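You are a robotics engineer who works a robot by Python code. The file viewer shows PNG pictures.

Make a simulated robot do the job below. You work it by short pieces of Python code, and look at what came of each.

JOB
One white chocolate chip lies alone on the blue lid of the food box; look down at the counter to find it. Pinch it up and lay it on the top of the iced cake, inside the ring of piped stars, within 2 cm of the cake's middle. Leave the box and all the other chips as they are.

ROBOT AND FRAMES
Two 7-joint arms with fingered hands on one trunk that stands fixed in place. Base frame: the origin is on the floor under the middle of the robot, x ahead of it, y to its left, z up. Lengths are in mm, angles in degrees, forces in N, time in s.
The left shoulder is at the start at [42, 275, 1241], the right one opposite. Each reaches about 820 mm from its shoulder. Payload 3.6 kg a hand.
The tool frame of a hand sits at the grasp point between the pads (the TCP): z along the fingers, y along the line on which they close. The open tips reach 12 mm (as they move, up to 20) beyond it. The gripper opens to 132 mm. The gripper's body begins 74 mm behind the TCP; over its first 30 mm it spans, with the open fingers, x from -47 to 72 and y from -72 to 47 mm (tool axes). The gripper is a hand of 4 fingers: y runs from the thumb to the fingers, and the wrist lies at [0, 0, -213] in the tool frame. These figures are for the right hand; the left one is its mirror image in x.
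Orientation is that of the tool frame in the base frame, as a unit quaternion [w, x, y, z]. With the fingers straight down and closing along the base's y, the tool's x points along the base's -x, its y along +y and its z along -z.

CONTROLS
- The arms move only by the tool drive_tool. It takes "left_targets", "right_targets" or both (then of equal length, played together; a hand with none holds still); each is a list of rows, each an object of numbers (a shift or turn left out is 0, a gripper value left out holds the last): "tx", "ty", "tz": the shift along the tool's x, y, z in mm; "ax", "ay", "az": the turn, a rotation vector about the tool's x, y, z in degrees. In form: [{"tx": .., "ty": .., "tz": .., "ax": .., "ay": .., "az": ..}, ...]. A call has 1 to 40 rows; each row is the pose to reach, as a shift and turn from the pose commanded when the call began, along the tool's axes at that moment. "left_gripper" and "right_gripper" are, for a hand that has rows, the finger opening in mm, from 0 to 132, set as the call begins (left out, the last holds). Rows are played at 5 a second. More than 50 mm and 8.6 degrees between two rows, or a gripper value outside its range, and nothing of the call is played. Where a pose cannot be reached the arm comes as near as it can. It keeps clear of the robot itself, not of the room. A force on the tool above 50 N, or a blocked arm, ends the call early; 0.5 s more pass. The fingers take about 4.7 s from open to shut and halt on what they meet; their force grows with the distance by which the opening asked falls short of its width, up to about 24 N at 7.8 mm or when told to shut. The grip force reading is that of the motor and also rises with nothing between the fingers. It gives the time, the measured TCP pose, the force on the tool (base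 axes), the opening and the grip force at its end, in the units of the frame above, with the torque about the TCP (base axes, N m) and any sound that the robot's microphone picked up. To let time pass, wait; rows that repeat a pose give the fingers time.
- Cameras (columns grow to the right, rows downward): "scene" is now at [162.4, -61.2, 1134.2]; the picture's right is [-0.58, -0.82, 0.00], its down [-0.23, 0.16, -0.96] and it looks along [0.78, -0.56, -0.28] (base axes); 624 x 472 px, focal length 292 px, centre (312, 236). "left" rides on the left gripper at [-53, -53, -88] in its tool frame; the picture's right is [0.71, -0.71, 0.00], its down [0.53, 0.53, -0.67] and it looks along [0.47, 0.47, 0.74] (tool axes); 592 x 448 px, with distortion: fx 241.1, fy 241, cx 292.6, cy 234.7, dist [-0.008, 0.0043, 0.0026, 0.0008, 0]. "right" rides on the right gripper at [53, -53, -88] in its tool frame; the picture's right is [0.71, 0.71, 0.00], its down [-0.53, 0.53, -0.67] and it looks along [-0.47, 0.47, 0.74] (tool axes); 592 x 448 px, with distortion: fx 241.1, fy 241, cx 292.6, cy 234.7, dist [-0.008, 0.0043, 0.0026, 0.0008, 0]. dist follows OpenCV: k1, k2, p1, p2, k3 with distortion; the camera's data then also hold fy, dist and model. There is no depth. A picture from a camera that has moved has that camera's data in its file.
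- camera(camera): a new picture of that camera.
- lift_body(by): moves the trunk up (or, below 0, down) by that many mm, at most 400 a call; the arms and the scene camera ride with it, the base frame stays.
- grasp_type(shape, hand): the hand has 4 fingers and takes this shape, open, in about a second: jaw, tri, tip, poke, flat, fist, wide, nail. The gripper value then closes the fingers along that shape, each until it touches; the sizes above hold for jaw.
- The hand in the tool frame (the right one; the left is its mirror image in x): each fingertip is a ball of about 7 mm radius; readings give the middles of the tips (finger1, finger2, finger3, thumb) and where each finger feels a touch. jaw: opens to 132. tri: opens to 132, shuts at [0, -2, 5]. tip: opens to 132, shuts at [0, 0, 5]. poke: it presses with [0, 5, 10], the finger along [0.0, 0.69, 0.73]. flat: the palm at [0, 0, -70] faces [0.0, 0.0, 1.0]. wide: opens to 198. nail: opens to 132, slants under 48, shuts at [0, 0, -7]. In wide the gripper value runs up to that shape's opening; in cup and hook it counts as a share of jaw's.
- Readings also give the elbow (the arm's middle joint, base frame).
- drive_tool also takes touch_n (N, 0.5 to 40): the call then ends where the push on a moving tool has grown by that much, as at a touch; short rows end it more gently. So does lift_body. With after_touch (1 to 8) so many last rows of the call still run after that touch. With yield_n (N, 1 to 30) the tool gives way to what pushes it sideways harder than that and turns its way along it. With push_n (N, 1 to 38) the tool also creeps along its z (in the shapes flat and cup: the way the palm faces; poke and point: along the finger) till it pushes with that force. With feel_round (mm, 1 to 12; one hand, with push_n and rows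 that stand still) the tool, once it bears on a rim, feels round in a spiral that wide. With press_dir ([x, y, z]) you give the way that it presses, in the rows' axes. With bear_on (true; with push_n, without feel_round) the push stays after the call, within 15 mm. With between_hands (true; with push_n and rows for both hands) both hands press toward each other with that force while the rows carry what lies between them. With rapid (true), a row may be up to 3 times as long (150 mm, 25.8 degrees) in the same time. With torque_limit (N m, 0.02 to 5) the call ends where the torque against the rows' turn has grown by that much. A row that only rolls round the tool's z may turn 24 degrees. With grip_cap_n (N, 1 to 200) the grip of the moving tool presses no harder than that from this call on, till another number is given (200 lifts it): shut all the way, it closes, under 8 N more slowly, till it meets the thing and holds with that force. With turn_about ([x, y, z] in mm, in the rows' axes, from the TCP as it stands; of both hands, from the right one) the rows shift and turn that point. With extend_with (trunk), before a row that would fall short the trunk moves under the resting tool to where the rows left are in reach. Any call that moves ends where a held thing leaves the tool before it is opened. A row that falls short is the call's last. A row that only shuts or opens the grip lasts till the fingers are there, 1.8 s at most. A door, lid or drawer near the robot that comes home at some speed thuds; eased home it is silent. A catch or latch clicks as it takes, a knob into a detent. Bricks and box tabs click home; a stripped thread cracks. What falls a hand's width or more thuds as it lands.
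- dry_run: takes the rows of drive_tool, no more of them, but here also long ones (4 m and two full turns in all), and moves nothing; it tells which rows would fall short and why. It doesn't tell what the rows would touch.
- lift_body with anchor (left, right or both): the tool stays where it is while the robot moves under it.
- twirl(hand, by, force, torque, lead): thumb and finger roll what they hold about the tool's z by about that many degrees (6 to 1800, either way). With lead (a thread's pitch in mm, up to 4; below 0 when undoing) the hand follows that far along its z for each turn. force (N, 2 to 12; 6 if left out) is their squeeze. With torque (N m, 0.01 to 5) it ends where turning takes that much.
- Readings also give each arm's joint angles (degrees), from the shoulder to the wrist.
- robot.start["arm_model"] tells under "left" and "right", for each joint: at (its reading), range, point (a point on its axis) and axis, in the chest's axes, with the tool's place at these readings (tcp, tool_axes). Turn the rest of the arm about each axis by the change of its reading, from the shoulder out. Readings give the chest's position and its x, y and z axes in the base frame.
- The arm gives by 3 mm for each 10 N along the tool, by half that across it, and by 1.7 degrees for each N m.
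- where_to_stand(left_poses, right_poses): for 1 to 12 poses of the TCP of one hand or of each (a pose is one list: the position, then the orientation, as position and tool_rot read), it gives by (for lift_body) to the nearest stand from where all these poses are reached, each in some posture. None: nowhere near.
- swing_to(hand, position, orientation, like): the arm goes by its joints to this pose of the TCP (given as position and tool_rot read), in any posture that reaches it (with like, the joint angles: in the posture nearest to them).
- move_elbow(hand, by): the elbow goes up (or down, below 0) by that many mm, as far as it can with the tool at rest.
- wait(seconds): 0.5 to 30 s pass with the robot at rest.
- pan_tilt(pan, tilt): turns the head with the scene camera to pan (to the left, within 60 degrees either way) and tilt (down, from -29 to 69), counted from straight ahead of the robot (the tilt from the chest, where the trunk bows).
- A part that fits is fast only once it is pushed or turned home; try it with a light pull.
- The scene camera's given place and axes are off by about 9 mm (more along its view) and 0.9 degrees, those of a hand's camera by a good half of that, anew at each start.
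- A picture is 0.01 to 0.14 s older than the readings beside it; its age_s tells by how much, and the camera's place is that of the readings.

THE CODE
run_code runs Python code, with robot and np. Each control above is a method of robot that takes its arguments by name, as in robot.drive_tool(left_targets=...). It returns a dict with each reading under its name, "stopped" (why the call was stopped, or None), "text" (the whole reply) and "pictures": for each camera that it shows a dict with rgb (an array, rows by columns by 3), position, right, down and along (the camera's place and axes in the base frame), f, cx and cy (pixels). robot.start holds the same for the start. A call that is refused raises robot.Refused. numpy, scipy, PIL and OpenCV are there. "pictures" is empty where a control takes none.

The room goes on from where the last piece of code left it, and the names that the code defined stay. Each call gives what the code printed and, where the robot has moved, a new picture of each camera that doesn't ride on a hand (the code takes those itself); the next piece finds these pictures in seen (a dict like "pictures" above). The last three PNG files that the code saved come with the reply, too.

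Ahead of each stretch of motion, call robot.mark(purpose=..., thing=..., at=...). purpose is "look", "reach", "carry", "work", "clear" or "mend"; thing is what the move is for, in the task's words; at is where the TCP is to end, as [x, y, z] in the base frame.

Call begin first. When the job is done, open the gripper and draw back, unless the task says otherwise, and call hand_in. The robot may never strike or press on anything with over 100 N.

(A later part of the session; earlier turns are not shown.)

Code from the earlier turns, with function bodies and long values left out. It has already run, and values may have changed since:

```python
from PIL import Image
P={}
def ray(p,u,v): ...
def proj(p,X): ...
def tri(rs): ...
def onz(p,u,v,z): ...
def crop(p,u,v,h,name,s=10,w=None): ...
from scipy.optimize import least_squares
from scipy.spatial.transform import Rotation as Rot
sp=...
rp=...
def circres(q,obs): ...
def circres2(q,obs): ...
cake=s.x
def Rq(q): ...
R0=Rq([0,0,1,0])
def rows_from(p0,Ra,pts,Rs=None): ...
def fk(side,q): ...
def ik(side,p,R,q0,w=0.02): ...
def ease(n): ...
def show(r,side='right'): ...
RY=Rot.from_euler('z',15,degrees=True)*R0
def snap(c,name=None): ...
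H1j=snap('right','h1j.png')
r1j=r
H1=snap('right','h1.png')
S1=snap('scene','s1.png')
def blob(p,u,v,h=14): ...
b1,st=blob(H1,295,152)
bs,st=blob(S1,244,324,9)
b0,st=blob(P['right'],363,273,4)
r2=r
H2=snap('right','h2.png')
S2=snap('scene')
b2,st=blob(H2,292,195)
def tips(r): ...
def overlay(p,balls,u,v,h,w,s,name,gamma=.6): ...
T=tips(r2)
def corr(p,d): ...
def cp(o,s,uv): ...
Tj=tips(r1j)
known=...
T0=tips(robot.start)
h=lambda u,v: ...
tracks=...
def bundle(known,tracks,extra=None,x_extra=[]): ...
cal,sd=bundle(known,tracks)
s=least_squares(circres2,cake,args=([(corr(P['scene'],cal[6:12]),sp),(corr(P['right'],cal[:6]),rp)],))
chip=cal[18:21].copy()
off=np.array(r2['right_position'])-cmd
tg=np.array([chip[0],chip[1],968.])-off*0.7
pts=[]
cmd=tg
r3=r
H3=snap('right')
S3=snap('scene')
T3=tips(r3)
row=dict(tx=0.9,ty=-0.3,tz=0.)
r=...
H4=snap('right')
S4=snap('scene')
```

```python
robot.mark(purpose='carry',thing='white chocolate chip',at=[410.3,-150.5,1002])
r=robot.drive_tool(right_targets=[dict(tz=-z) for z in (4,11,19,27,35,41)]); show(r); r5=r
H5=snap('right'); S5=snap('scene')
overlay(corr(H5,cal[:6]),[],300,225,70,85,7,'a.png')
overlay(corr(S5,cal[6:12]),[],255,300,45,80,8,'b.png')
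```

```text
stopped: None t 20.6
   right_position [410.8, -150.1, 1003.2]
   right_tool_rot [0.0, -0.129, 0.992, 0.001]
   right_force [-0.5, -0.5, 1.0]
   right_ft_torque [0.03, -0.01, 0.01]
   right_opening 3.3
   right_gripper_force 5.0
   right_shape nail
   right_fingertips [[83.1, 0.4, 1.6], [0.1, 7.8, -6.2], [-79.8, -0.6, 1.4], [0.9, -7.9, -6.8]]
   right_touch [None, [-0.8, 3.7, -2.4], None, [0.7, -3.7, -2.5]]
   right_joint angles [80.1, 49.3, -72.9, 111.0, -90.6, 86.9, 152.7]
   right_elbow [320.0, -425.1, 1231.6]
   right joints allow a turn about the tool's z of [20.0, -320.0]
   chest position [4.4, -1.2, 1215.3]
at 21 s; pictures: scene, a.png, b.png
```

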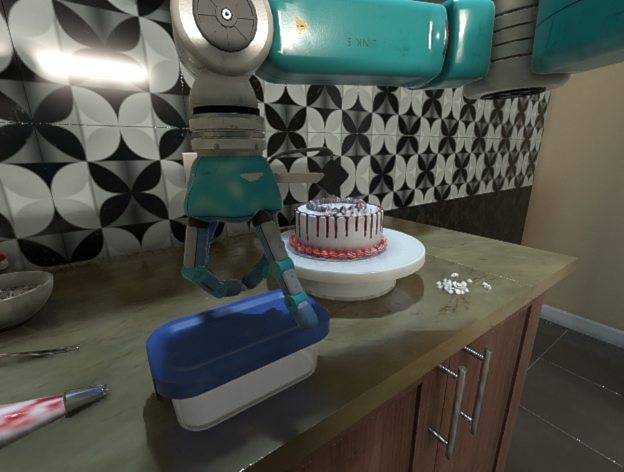

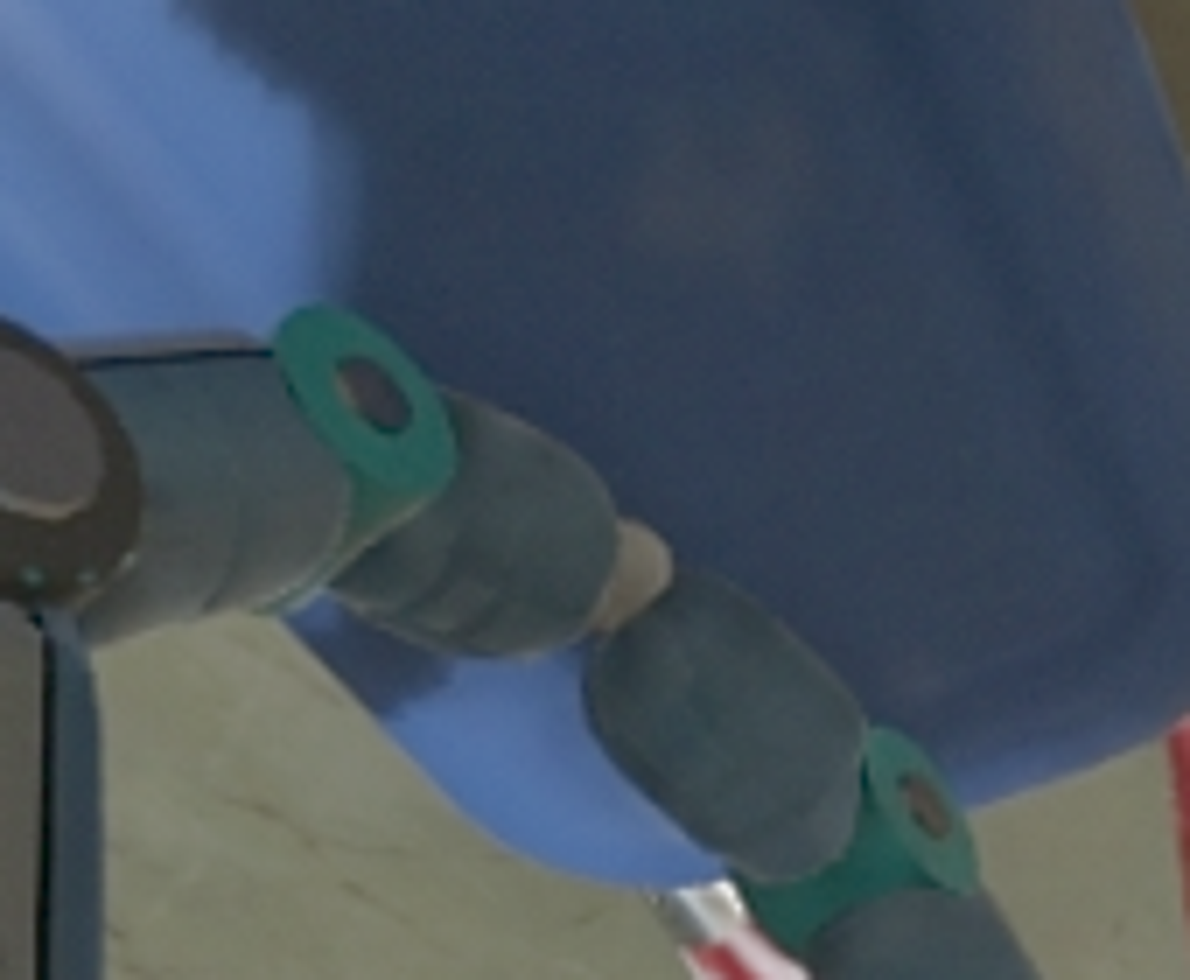

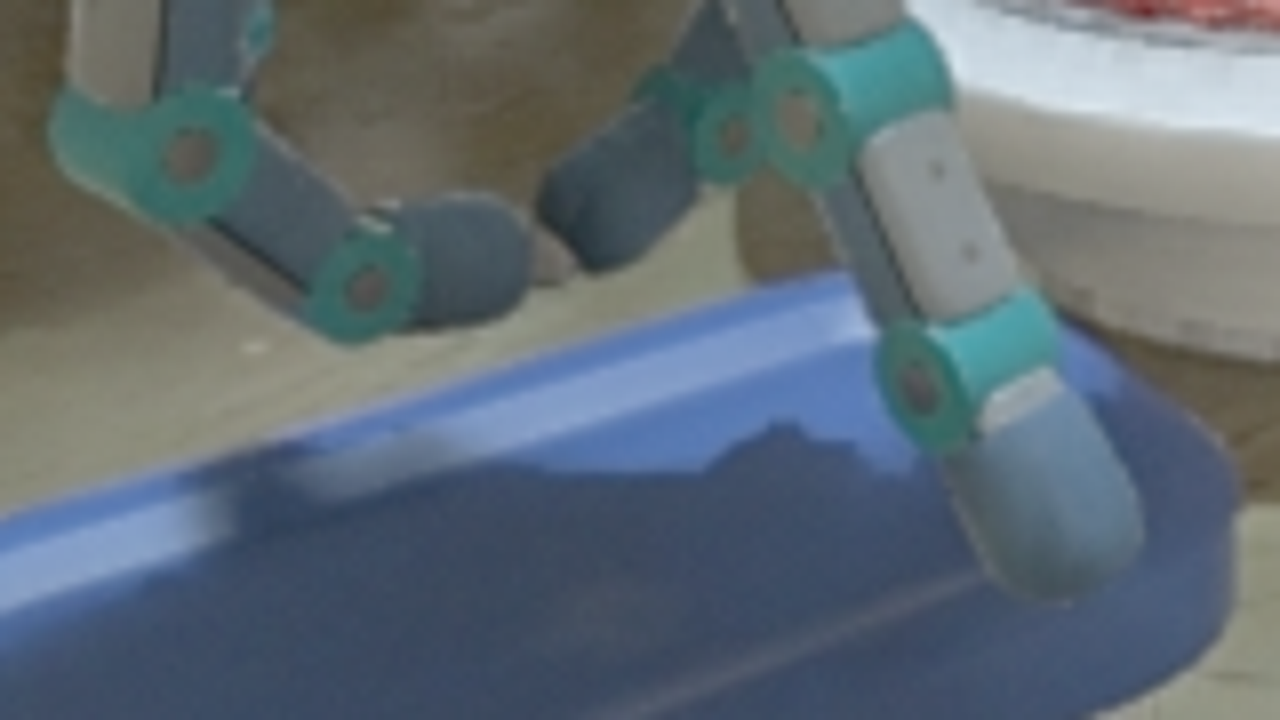

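```python
Sc=corr(P['scene'],cal[6:12]); Hc=corr(P['right'],cal[:6])
cake=least_squares(circres2,cake,args=([(Sc,sp),(Hc,rp)],)).x; print(cake)
def pol(X): d=X[:2]-cake[:2]; return round(np.hypot(*d),1),round(np.degrees(np.arctan2(d[1],d[0]))%360)
for uv in [(272,500),(335,520),(505,555),(585,625),(540,680),(530,745),(590,735)]:
    print('chip',pol(onz(Hc,*cp((165,180),7,uv),cake[2]+3)))
for uv in [(530,235),(715,245),(865,205)]:
    print('chipS',pol(onz(Sc,*cp((252,180),7,uv),cake[2]+3)))
for uv in [(383,190),(803,190),(455,190),(725,190)]:
    print('ring',pol(onz(Sc,*cp((252,180),7,uv),cake[2]+3)))
cmd=np.array(r5['right_position'])
R2=Rot.from_euler('z',75,degrees=True)*R0
top=np.array([cake[0],cake[1],1085.])
def bez(Pp,t):
    Pp=np.array(Pp,float)
    while len(Pp)>1: Pp=Pp[:-1]*(1-t)+Pp[1:]*t
    return Pp[0]
E=ease(20)
pts=[bez([cmd,cmd+[0,0,105],[470,-250,1105],top],t) for t in E]
Rs=[Rot.from_euler('z',15+60*t,degrees=True)*R0 for t in E]
for p,R in zip(pts,Rs):
    tp=p+R.apply(np.array(r5['right_fingertips'])); print(np.round(p),np.round(np.linalg.norm(tp[:,:2]-cake[:2],axis=1).min()))
print(robot.dry_run(right_targets=rows_from(cmd,RY,pts+[top-[0,0,52]],Rs+[R2]))['text'])
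```

```text
[ 550.80285437 -382.79573713 1034.87604389   74.11848995]
chip (np.float64(66.6), 214)
chip (np.float64(64.5), 203)
chip (np.float64(74.6), 177)
chip (np.float64(74.2), 159)
chip (np.float64(57.6), 147)
chip (np.float64(52.2), 123)
chip (np.float64(65.0), 129)
chipS (np.float64(64.5), 127)
chipS (np.float64(77.2), 159)
chipS (np.float64(68.1), 206)
ring (np.float64(54.0), 60)
ring (np.float64(50.1), 219)
ring (np.float64(36.5), 64)
ring (np.float64(31.9), 213)
[ 411. -150. 1005.] 261.0
[ 411. -150. 1011.] 262.0
[ 411. -151. 1019.] 263.0
[ 412. -153. 1030.] 261.0
[ 414. -156. 1043.] 257.0
[ 418. -162. 1055.] 250.0
[ 423. -171. 1067.] 239.0
[ 430. -183. 1077.] 225.0
[ 440. -198. 1085.] 207.0
[ 451. -217. 1091.] 186.0
[ 463. -237. 1094.] 162.0
[ 476. -260. 1096.] 135.0
[ 490. -283. 1096.] 108.0
[ 504. -305. 1094.] 83.0
[ 517. -327. 1092.] 59.0
[ 528. -346. 1090.] 37.0
[ 538. -361. 1088.] 19.0
[ 545. -373. 1086.] 7.0
[ 549. -380. 1085.] 6.0
[ 551. -383. 1085.] 8.0
every row is in reach
right fingertips at the last pose, as now bent (base frame): [[529.0, -463.0, 1032.0], [543.0, -380.0, 1040.0], [571.0, -306.0, 1031.0], [558.0, -384.0, 1040.0]]
at 21 s; pictures: scene
```

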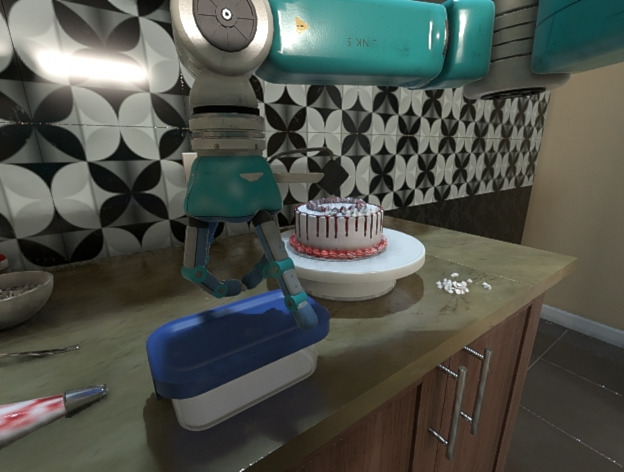

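```python
R2=Rot.from_euler('z',85,degrees=True)*R0
Rs=[Rot.from_euler('z',15+70*t,degrees=True)*R0 for t in E]
d=robot.dry_run(right_targets=rows_from(cmd,RY,pts+[top-[0,0,52]],Rs+[R2]))['text']; assert 'fall short' not in d,d
robot.mark(purpose='carry',thing='white chocolate chip to the top of the iced cake',at=top.tolist())
r=robot.drive_tool(right_targets=rows_from(cmd,RY,pts,Rs)); show(r); r6=r; cmd=top.copy()
H6=snap('right','h6.png'); S6=snap('scene')
overlay(corr(S6,cal[6:12]),[(t,7) for t in tips(r6)],340,200,50,80,8,'b.png',gamma=.8)
```

```text
stopped: None t 25.1
   right_position [551.6, -381.7, 1083.7]
   right_tool_rot [0.0, -0.676, 0.737, -0.001]
   right_force [0.4, -0.3, 0.3]
   right_ft_torque [-0.03, -0.03, -0.01]
   right_opening 2.8
   right_gripper_force 5.3
   right_shape nail
   right_fingertips [[83.7, 0.7, -0.2], [0.2, 8.1, -5.8], [-79.8, -0.6, 1.4], [0.9, -7.9, -6.8]]
   right_touch [None, [0.3, 4.1, -0.9], None, [0.7, -3.5, -1.6]]
   right_joint angles [80.5, 62.7, -65.5, 71.3, -86.8, 96.6, 30.7]
   right_elbow [278.8, -481.8, 1262.5]
   right joints allow a turn about the tool's z of [140.0, -200.0]
   chest position [4.5, -1.2, 1215.3]
at 25 s; pictures: scene, h6.png, b.png
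```

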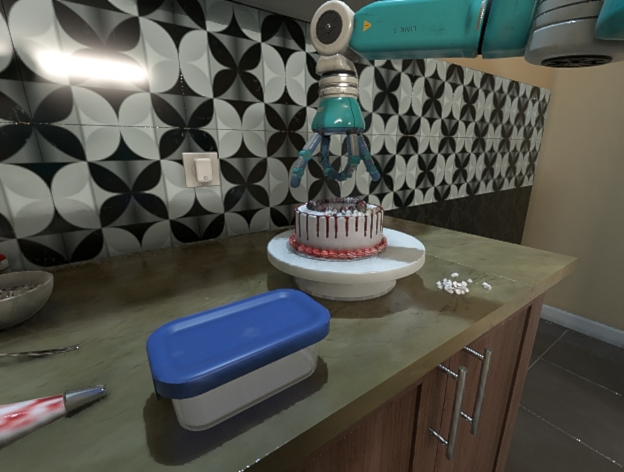

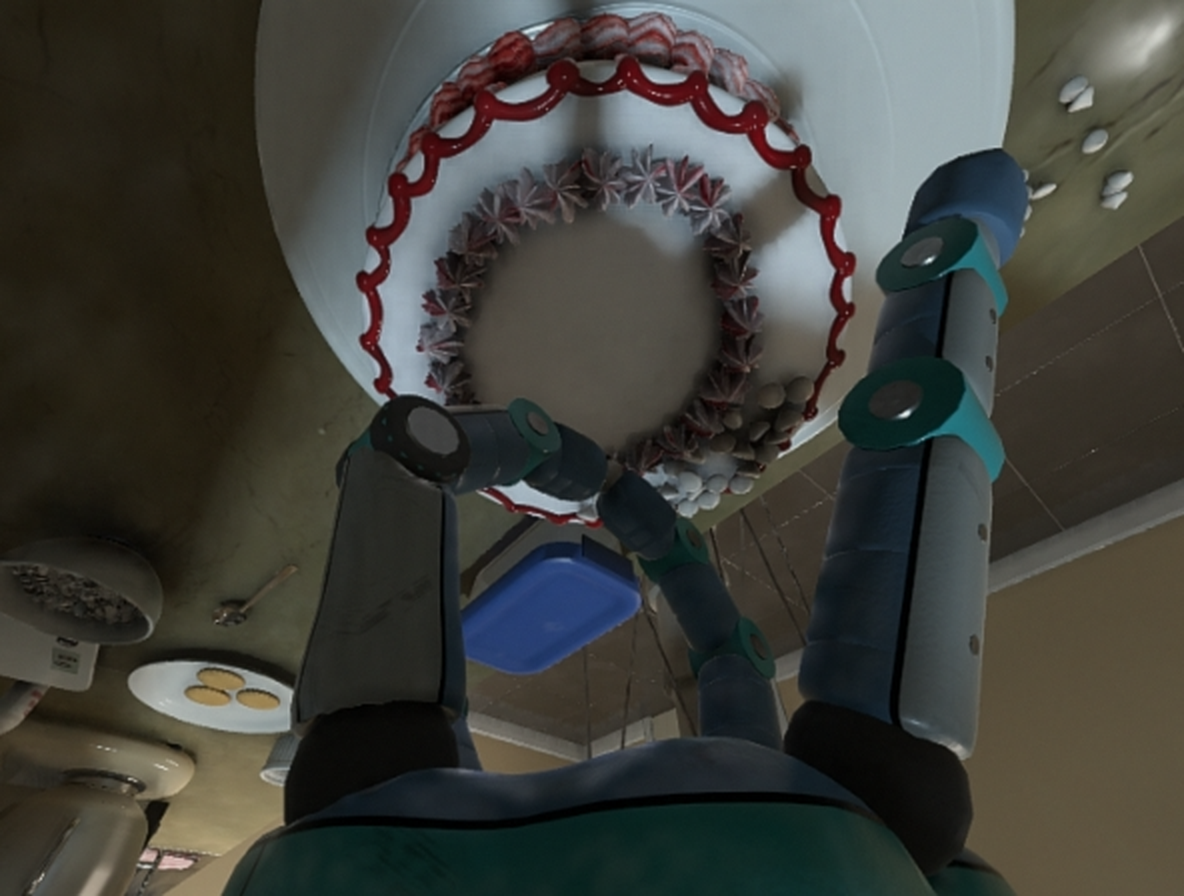

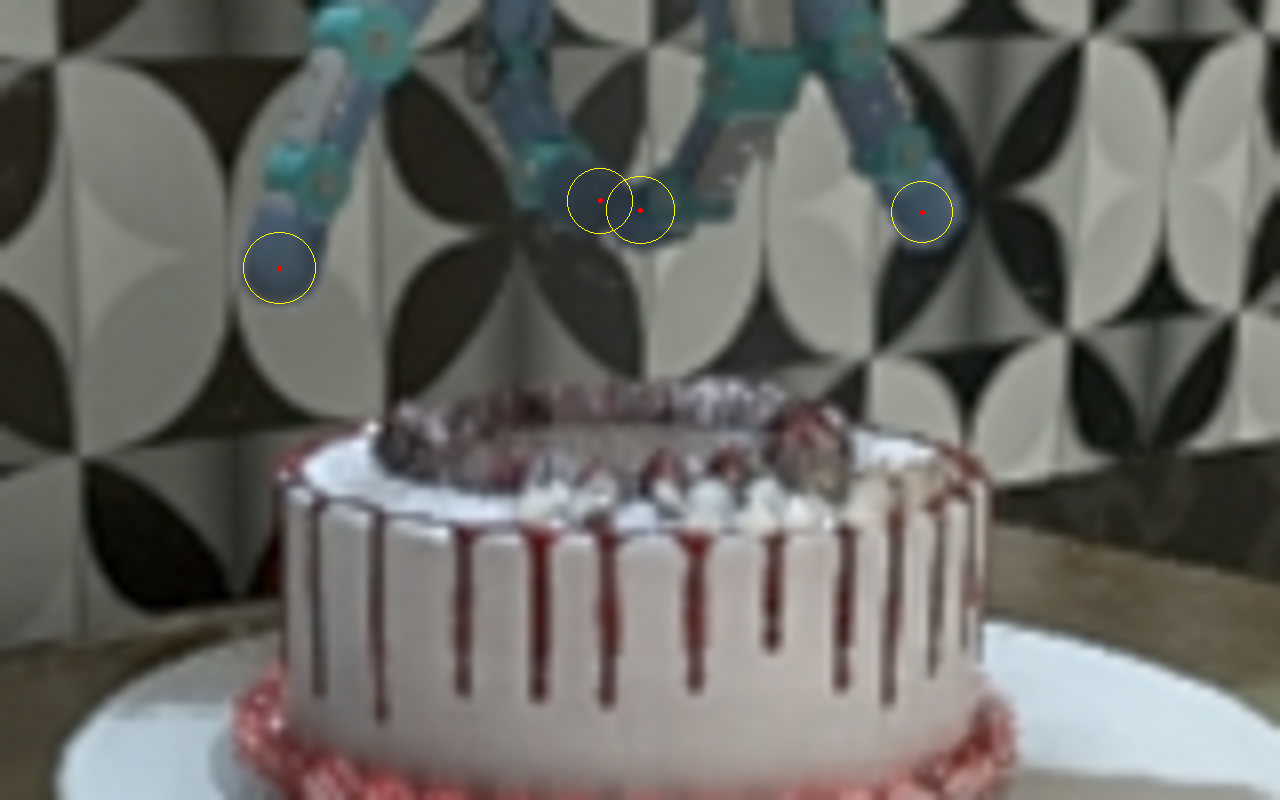

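```python
hp=[h(*uv) for uv in [(383,385),(371,338),(366,281),(376,236),(399,184),(432,143),(486,102),(563,72),(629,68),(697,82),(756,113),(802,155),(832,206),(847,263),(846,310),(837,356),(812,412),(515,508),(560,520)]]
H6c=corr(H6,cal[:6])
s=least_squares(circres2,cake,args=([(Sc,sp),(Hc,rp),(H6c,hp)],)); print(s.x,np.round(s.fun,1)); cake2=s.x
cake=cake2
for uv in [(470,330),(500,255),(600,210),(700,240),(722,320),(690,405)]: print('inner',pol(onz(H6c,*h(*uv),cake[2])))
for uv in [(440,345),(497,220),(600,182),(646,180),(738,250),(742,320),(708,420)]: print('peak',pol(onz(H6c,*h(*uv),cake[2]+9)))
overlay(H6c,[],300,225,70,85,7,'a.png')
```

```text
[ 550.61887078 -385.01288243 1034.60279742   74.14179832] [ 0.3  0.5  0.3  0.4  0.2  0.1  0.2  0.2  0.3  0.4  0.3  0.4 -0.4  0.4
 -1.7 -1.4 -1.1 -0.5  0.9  0.5  0.8  1.2  1.8  1.9 -0.5 -1.6 -0.4 -0.8
 -0.2 -0.3 -0.2  0.7  0.6  0.5  0.2  0.6  0.1 -0.2 -1.1 -0.9  0.2  0.5
  0.8]
inner (np.float64(43.1), 24)
inner (np.float64(45.3), 351)
inner (np.float64(45.8), 313)
inner (np.float64(45.8), 277)
inner (np.float64(38.4), 245)
inner (np.float64(33.3), 194)
peak (np.float64(49.9), 26)
peak (np.float64(53.3), 341)
peak (np.float64(53.9), 313)
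peak (np.float64(54.9), 302)
peak (np.float64(50.8), 270)
peak (np.float64(42.9), 248)
peak (np.float64(37.2), 197)
at 25 s; pictures: a.png
```

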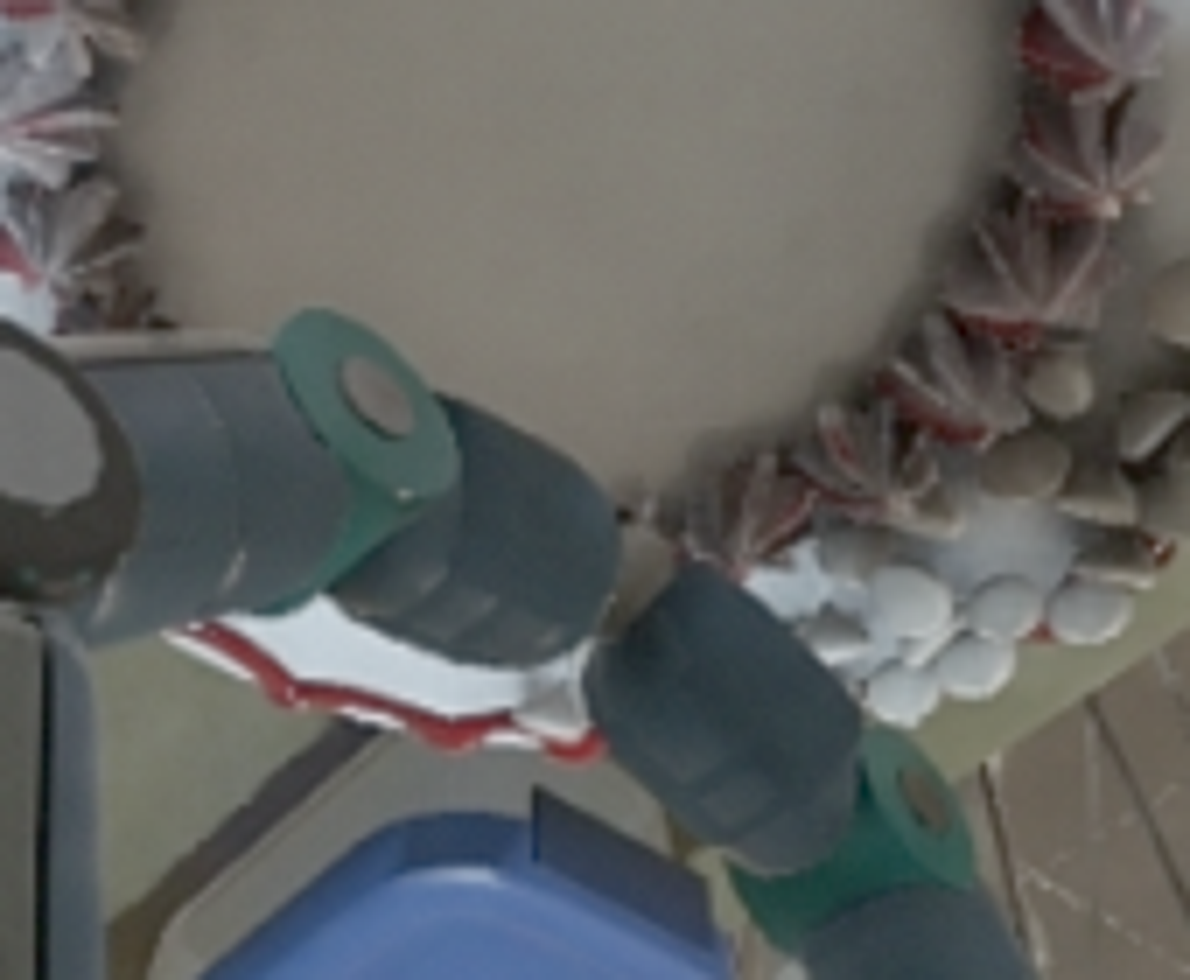

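```python
cmd=np.array([551.2,-382.2,1084.3])
xy=np.array([555.,-383.3])
zs=[1082,1078,1073,1068,1063,1058,1053,1049,1045.5,1042.5,1040.3,1038.6,1037.2,1036,1035,1034.2,1033.5]
pts=[np.r_[cmd[:2]+(xy-cmd[:2])*min(1,(i+1)/6),z] for i,z in enumerate(zs)]
robot.mark(purpose='carry',thing='white chocolate chip to the top of the iced cake',at=[555,-383.3,1034.5])
r=robot.drive_tool(right_targets=rows_from(cmd,R2,pts),touch_n=1.0); show(r); r7=r
H7=snap('right','h7.png'); S7=snap('scene')
overlay(corr(H7,cal[:6]),[],300,225,70,85,7,'a.png')
overlay(corr(S7,cal[6:12]),[],340,200,50,80,8,'b.png',gamma=.8)
```

```text
stopped: None t 28.6
   right_position [554.1, -383.3, 1035.9]
   right_tool_rot [0.001, -0.676, 0.737, -0.002]
   right_force [0.4, 0.2, 0.9]
   right_ft_torque [0.03, 0.0, -0.03]
   right_opening 1.7
   right_gripper_force 5.4
   right_shape nail
   right_fingertips [[84.6, -0.1, -0.4], [0.2, 8.1, -5.8], [-80.7, 0.0, 1.7], [0.1, -9.2, -5.7]]
   right_touch [None, [-0.4, 2.6, -0.7], [-74.0, 0.5, 1.3], [1.6, -3.9, -0.9]]
   right_joint angles [76.0, 61.3, -66.5, 71.3, -88.8, 91.5, 30.4]
   right_elbow [279.6, -482.4, 1241.5]
   right joints allow a turn about the tool's z of [140.0, -200.0]
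   chest position [4.3, -1.1, 1215.3]
at 29 s; pictures: scene, h7.png, a.png, b.png
```

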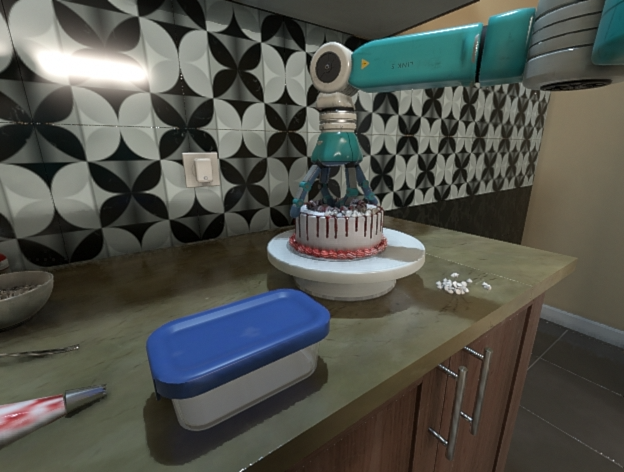

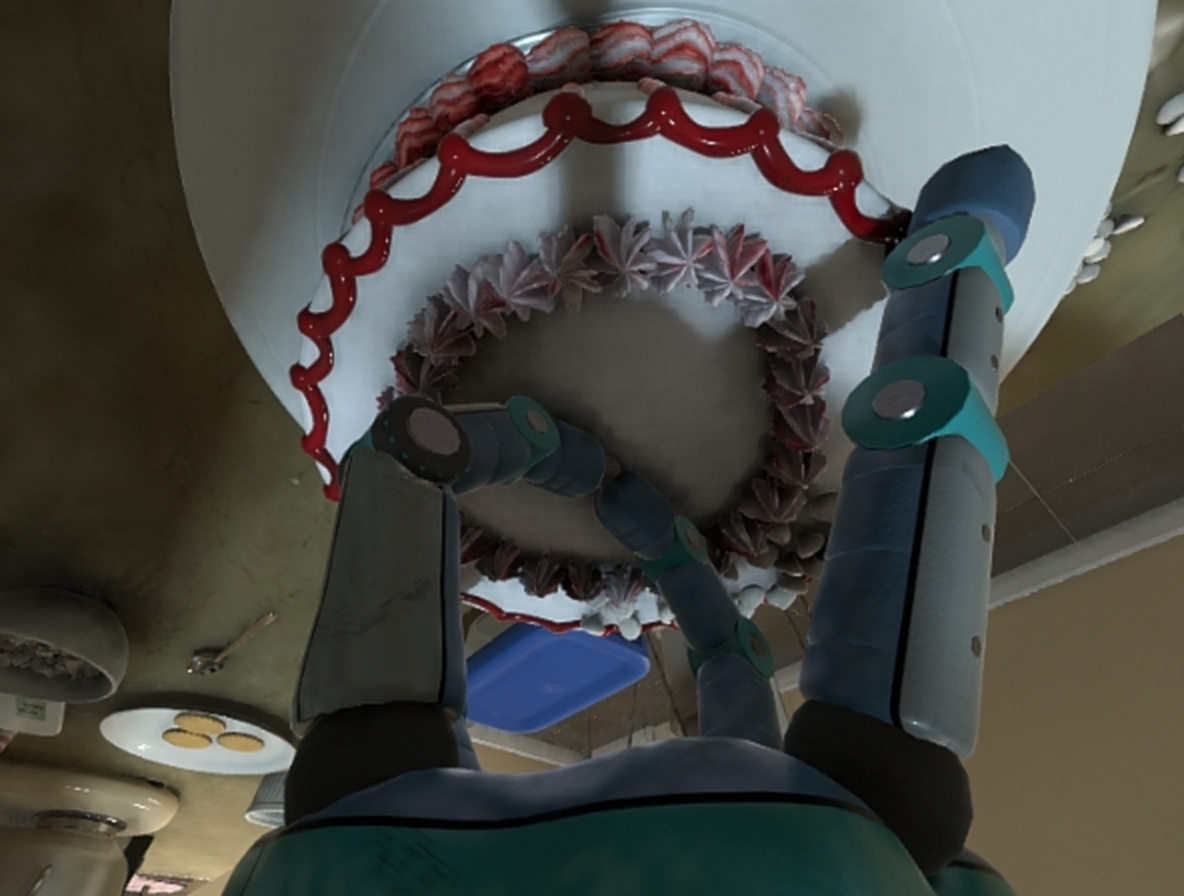

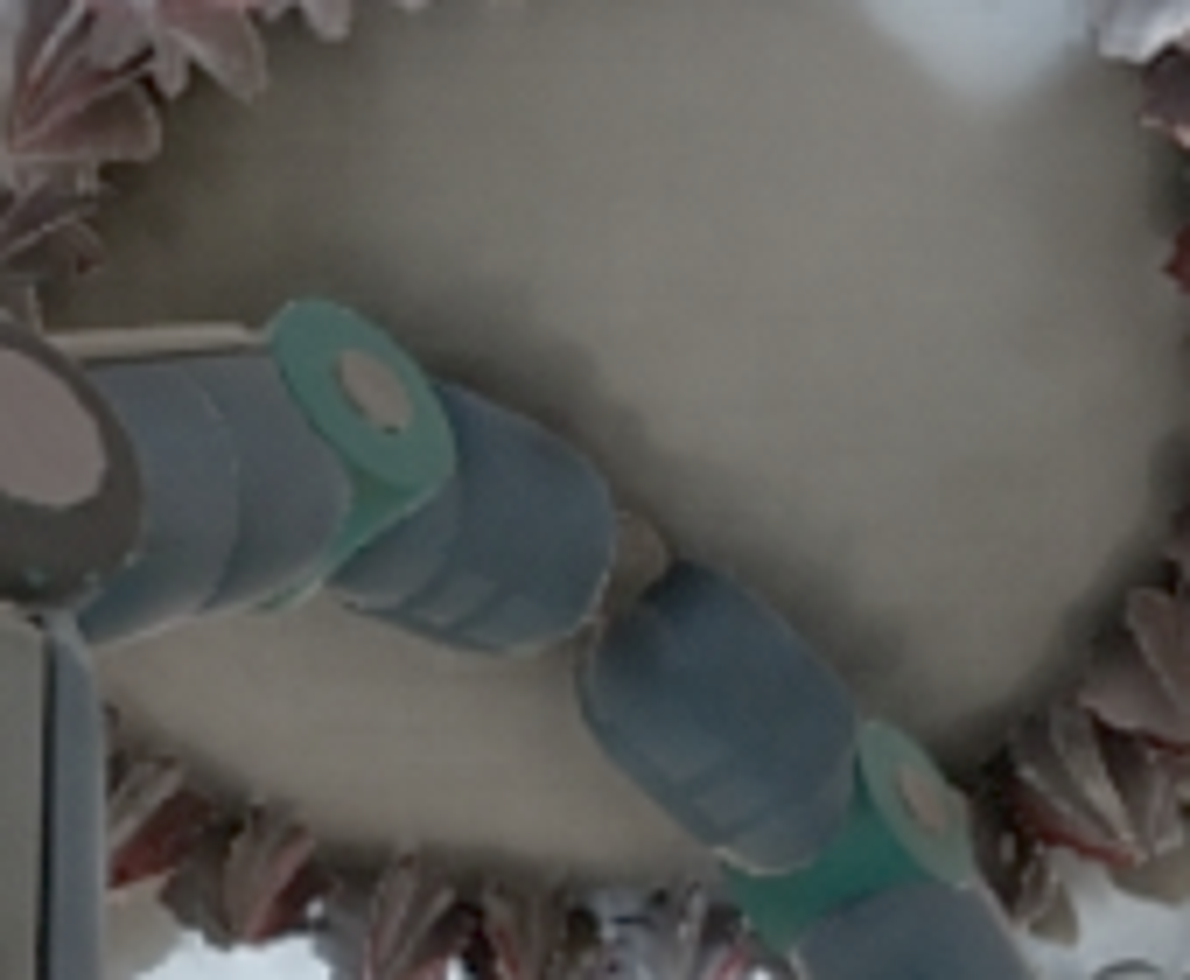

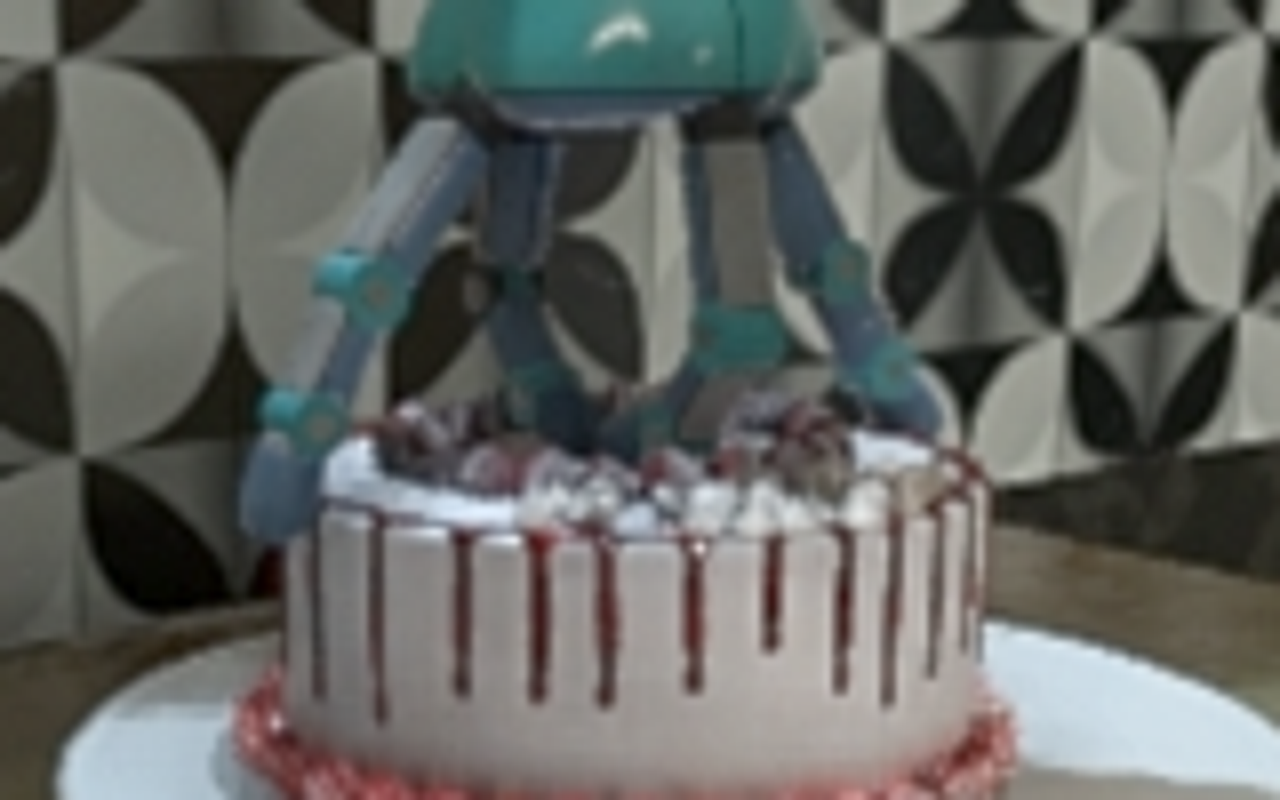

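```python
print(r7['text'][:200])
robot.mark(purpose='clear',thing='white chocolate chip on the iced cake',at=[554,-383,1120])
r=robot.drive_tool(right_targets=[dict(tz=0.)],right_gripper=13); show(r); r8=r
H8=snap('right'); overlay(corr(H8,cal[:6]),[],300,225,70,85,7,'a.png')
if r['right_opening']>10 and r['right_gripper_force']<1.5:
    r=robot.drive_tool(right_targets=[dict(tz=-z) for z in (2,6,12,21,33,47,61,73,81,85)]); show(r); r9=r
    H9=snap('right','h9.png'); S9=snap('scene')
    overlay(corr(S9,cal[6:12]),[],340,200,50,80,8,'b.png',gamma=.8)
```

```text
time: 28.6
left_position: [418.8, 88.3, 1187.5]
left_tool_rot: [0.0, 0.0, 1.0, 0.0]
left_force: [0.1, -0.7, -0.7]
left_ft_torque: [-0.01, -0.02, 0.01]
left_opening: 132.1
left_gripper_force: 0.0
left_
stopped: None t 30.0
   right_position [553.8, -384.6, 1033.7]
   right_tool_rot [0.0, -0.676, 0.737, -0.001]
   right_force [-0.8, 0.3, 0.5]
   right_mean force [-0.12, 0.07, 0.67]
   right_ft_torque [-0.07, -0.02, 0.01]
   right_opening 13.8
   right_gripper_force 0.1
   right_shape nail
   right_fingertips [[84.6, -0.1, -0.4], [0.3, 12.5, -6.9], [-80.7, 0.0, 1.7], [1.0, -14.9, -7.3]]
   right_touch [[77.9, 0.1, -0.9], None, None, None]
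   right_joint angles [75.9, 61.3, -66.6, 71.4, -88.8, 91.4, 30.5]
   right_elbow [279.6, -482.4, 1241.5]
   right joints allow a turn about the tool's z of [140.0, -200.0]
   chest position [4.4, -1.2, 1215.3]
stopped: None t 32.3
   right_position [553.9, -383.8, 1119.0]
   right_tool_rot [0.001, -0.676, 0.737, -0.002]
   right_force [-0.2, 0.4, -0.2]
   right_ft_torque [-0.01, 0.01, 0.0]
   right_opening 13.2
   right_gripper_force 0.2
   right_shape nail
   right_fingertips [[96.1, 0.2, -9.3], [0.3, 12.5, -6.9], [-94.6, 0.4, -8.4], [0.7, -13.7, -6.5]]
   right_joint angles [84.2, 61.9, -64.7, 67.7, -86.3, 100.6, 29.1]
   right_elbow [284.2, -473.4, 1280.8]
   right joints allow a turn about the tool's z of [140.0, -200.0]
   chest position [4.5, -1.2, 1215.3]
at 32 s; pictures: scene, a.png, h9.png, b.png
```

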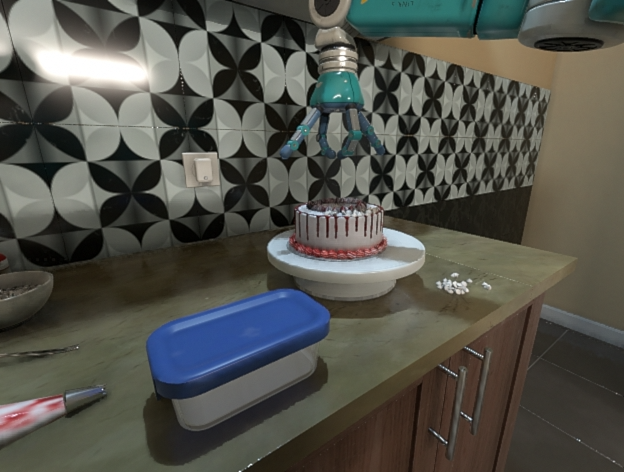

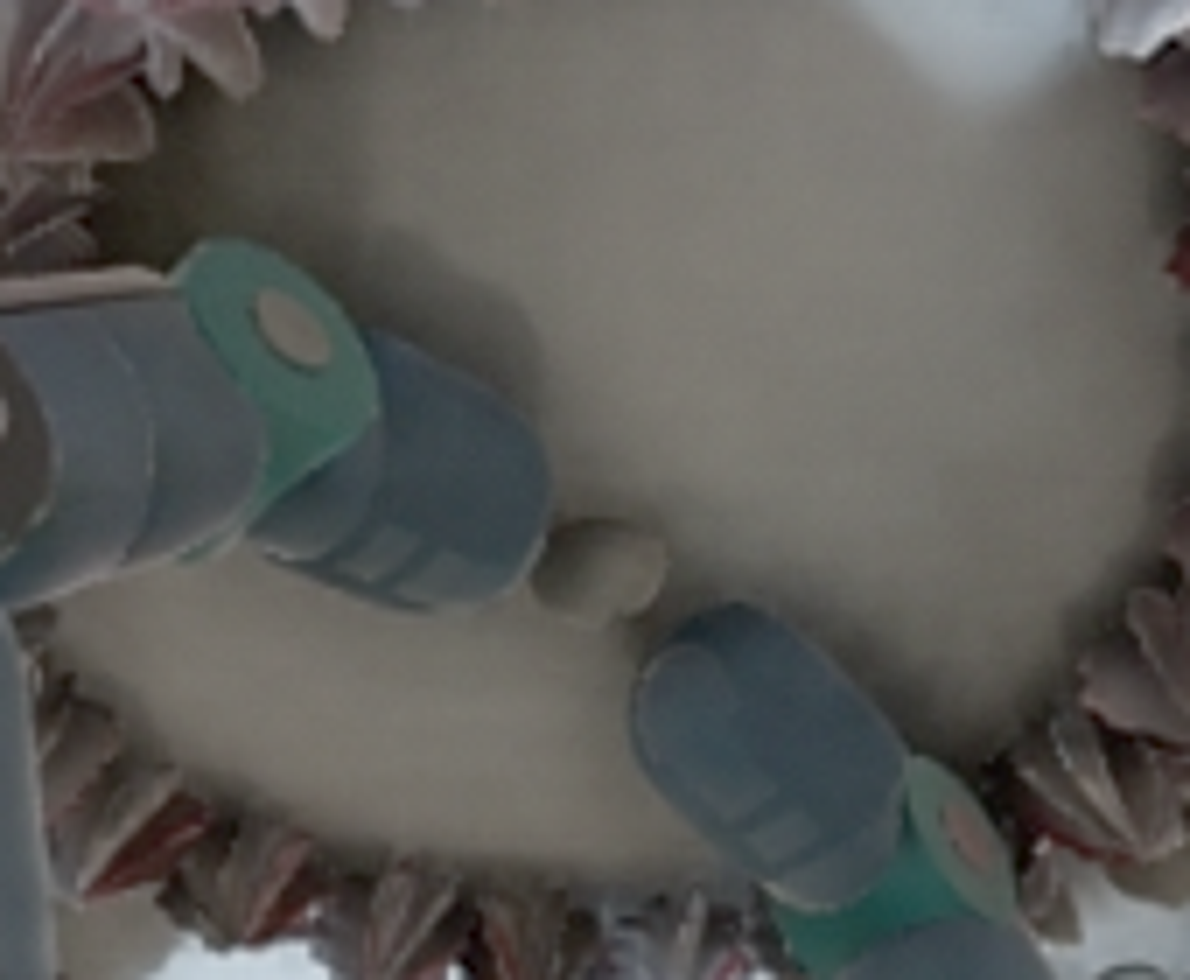

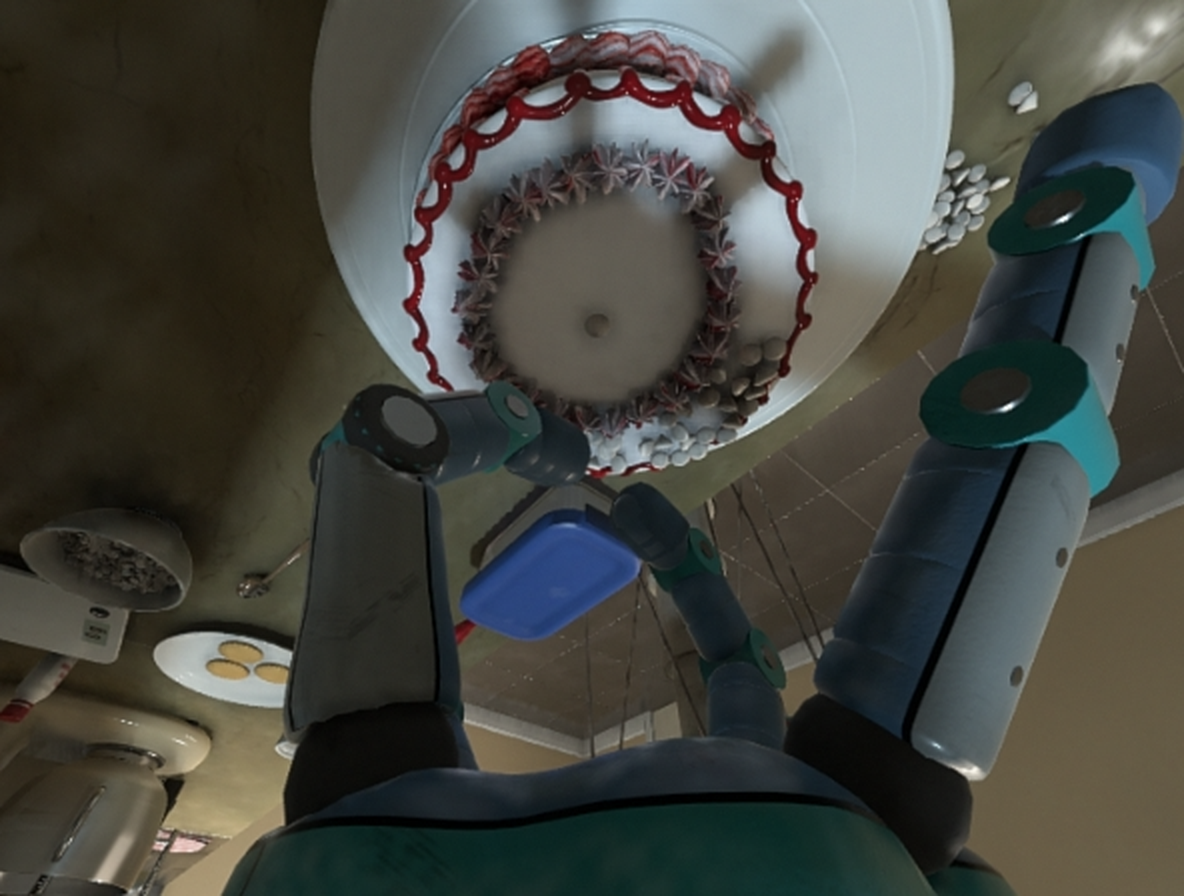

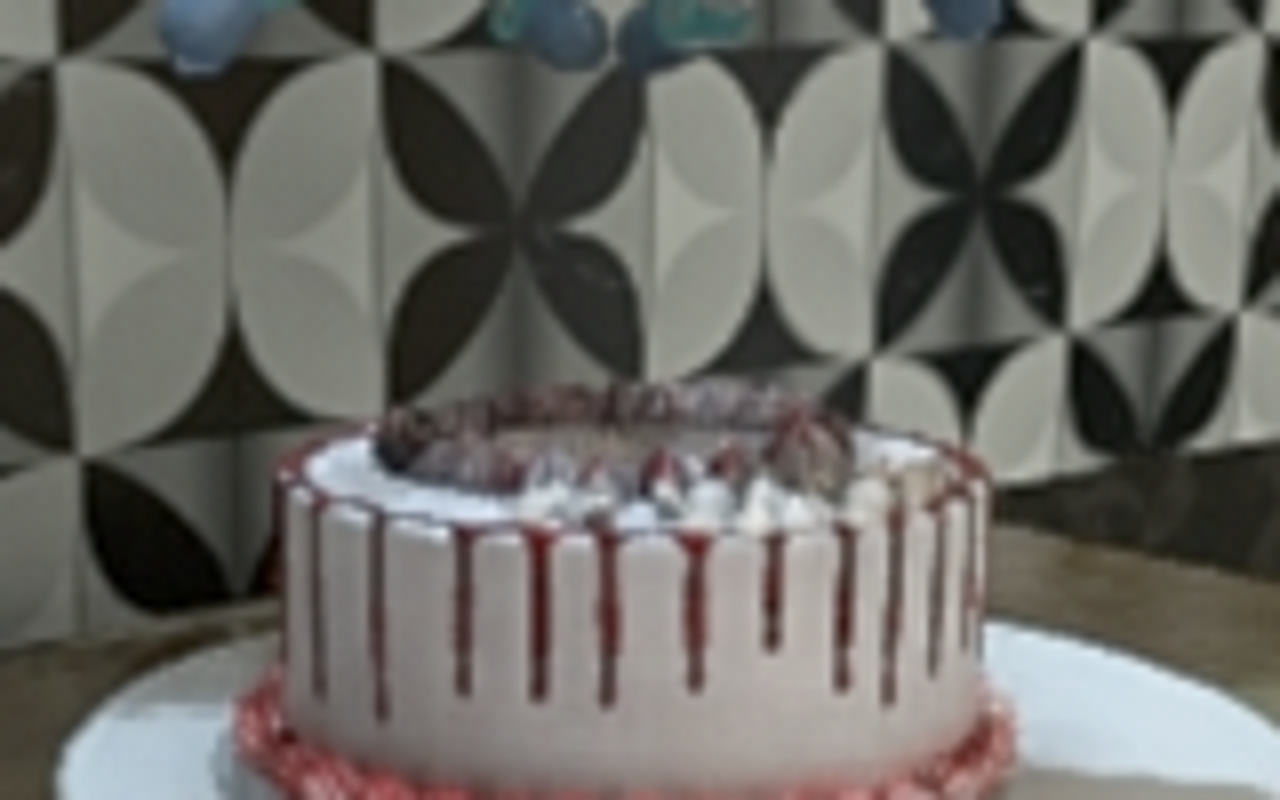

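```python
X=onz(corr(H9,cal[:6]),*h(597,325),1036); print(X,pol(X))
cmd=np.array(r9['right_position']); tg=np.array([440,-400,1160.])
rows=rows_from(cmd,R2,[bez([cmd,cmd+[-20,0,40],tg],t) for t in ease(14)])
d=robot.dry_run(right_targets=rows)['text']; assert 'fall short' not in d,d
robot.mark(purpose='clear',thing='iced cake',at=tg.tolist())
r=robot.drive_tool(right_targets=rows,right_gripper=100); show(r)
H10=snap('right','h10.png'); S10=snap('scene')
W=Image.new('RGB',(1170,1500)); W.paste(crop(P['scene'],320,315,125,None,s=3,w=195),(0,0)); W.paste(crop(S10,320,315,125,None,s=3,w=195),(0,750)); W.save('cmp.png')
```

```text
[ 554.66336137 -382.88769653 1036.        ] (np.float64(4.6), 28)
stopped: None t 35.4
   right_position [440.3, -400.9, 1160.9]
   right_tool_rot [0.001, -0.676, 0.737, -0.002]
   right_force [-0.8, -0.2, 0.4]
   right_ft_torque [0.03, 0.05, 0.0]
   right_opening 99.2
   right_gripper_force 0.1
   right_shape nail
   right_fingertips [[96.1, 0.2, -9.3], [0.4, 55.6, 4.9], [-94.9, 0.5, -8.1], [0.5, -55.8, 4.8]]
   right_joint angles [81.0, 82.4, -58.6, 97.8, -76.3, 103.2, 41.0]
   right_elbow [195.6, -542.1, 1300.9]
   right joints allow a turn about the tool's z of [130.0, -210.0]
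   chest position [4.2, -1.3, 1215.3]
at 35 s; pictures: scene, h10.png, cmp.png
```

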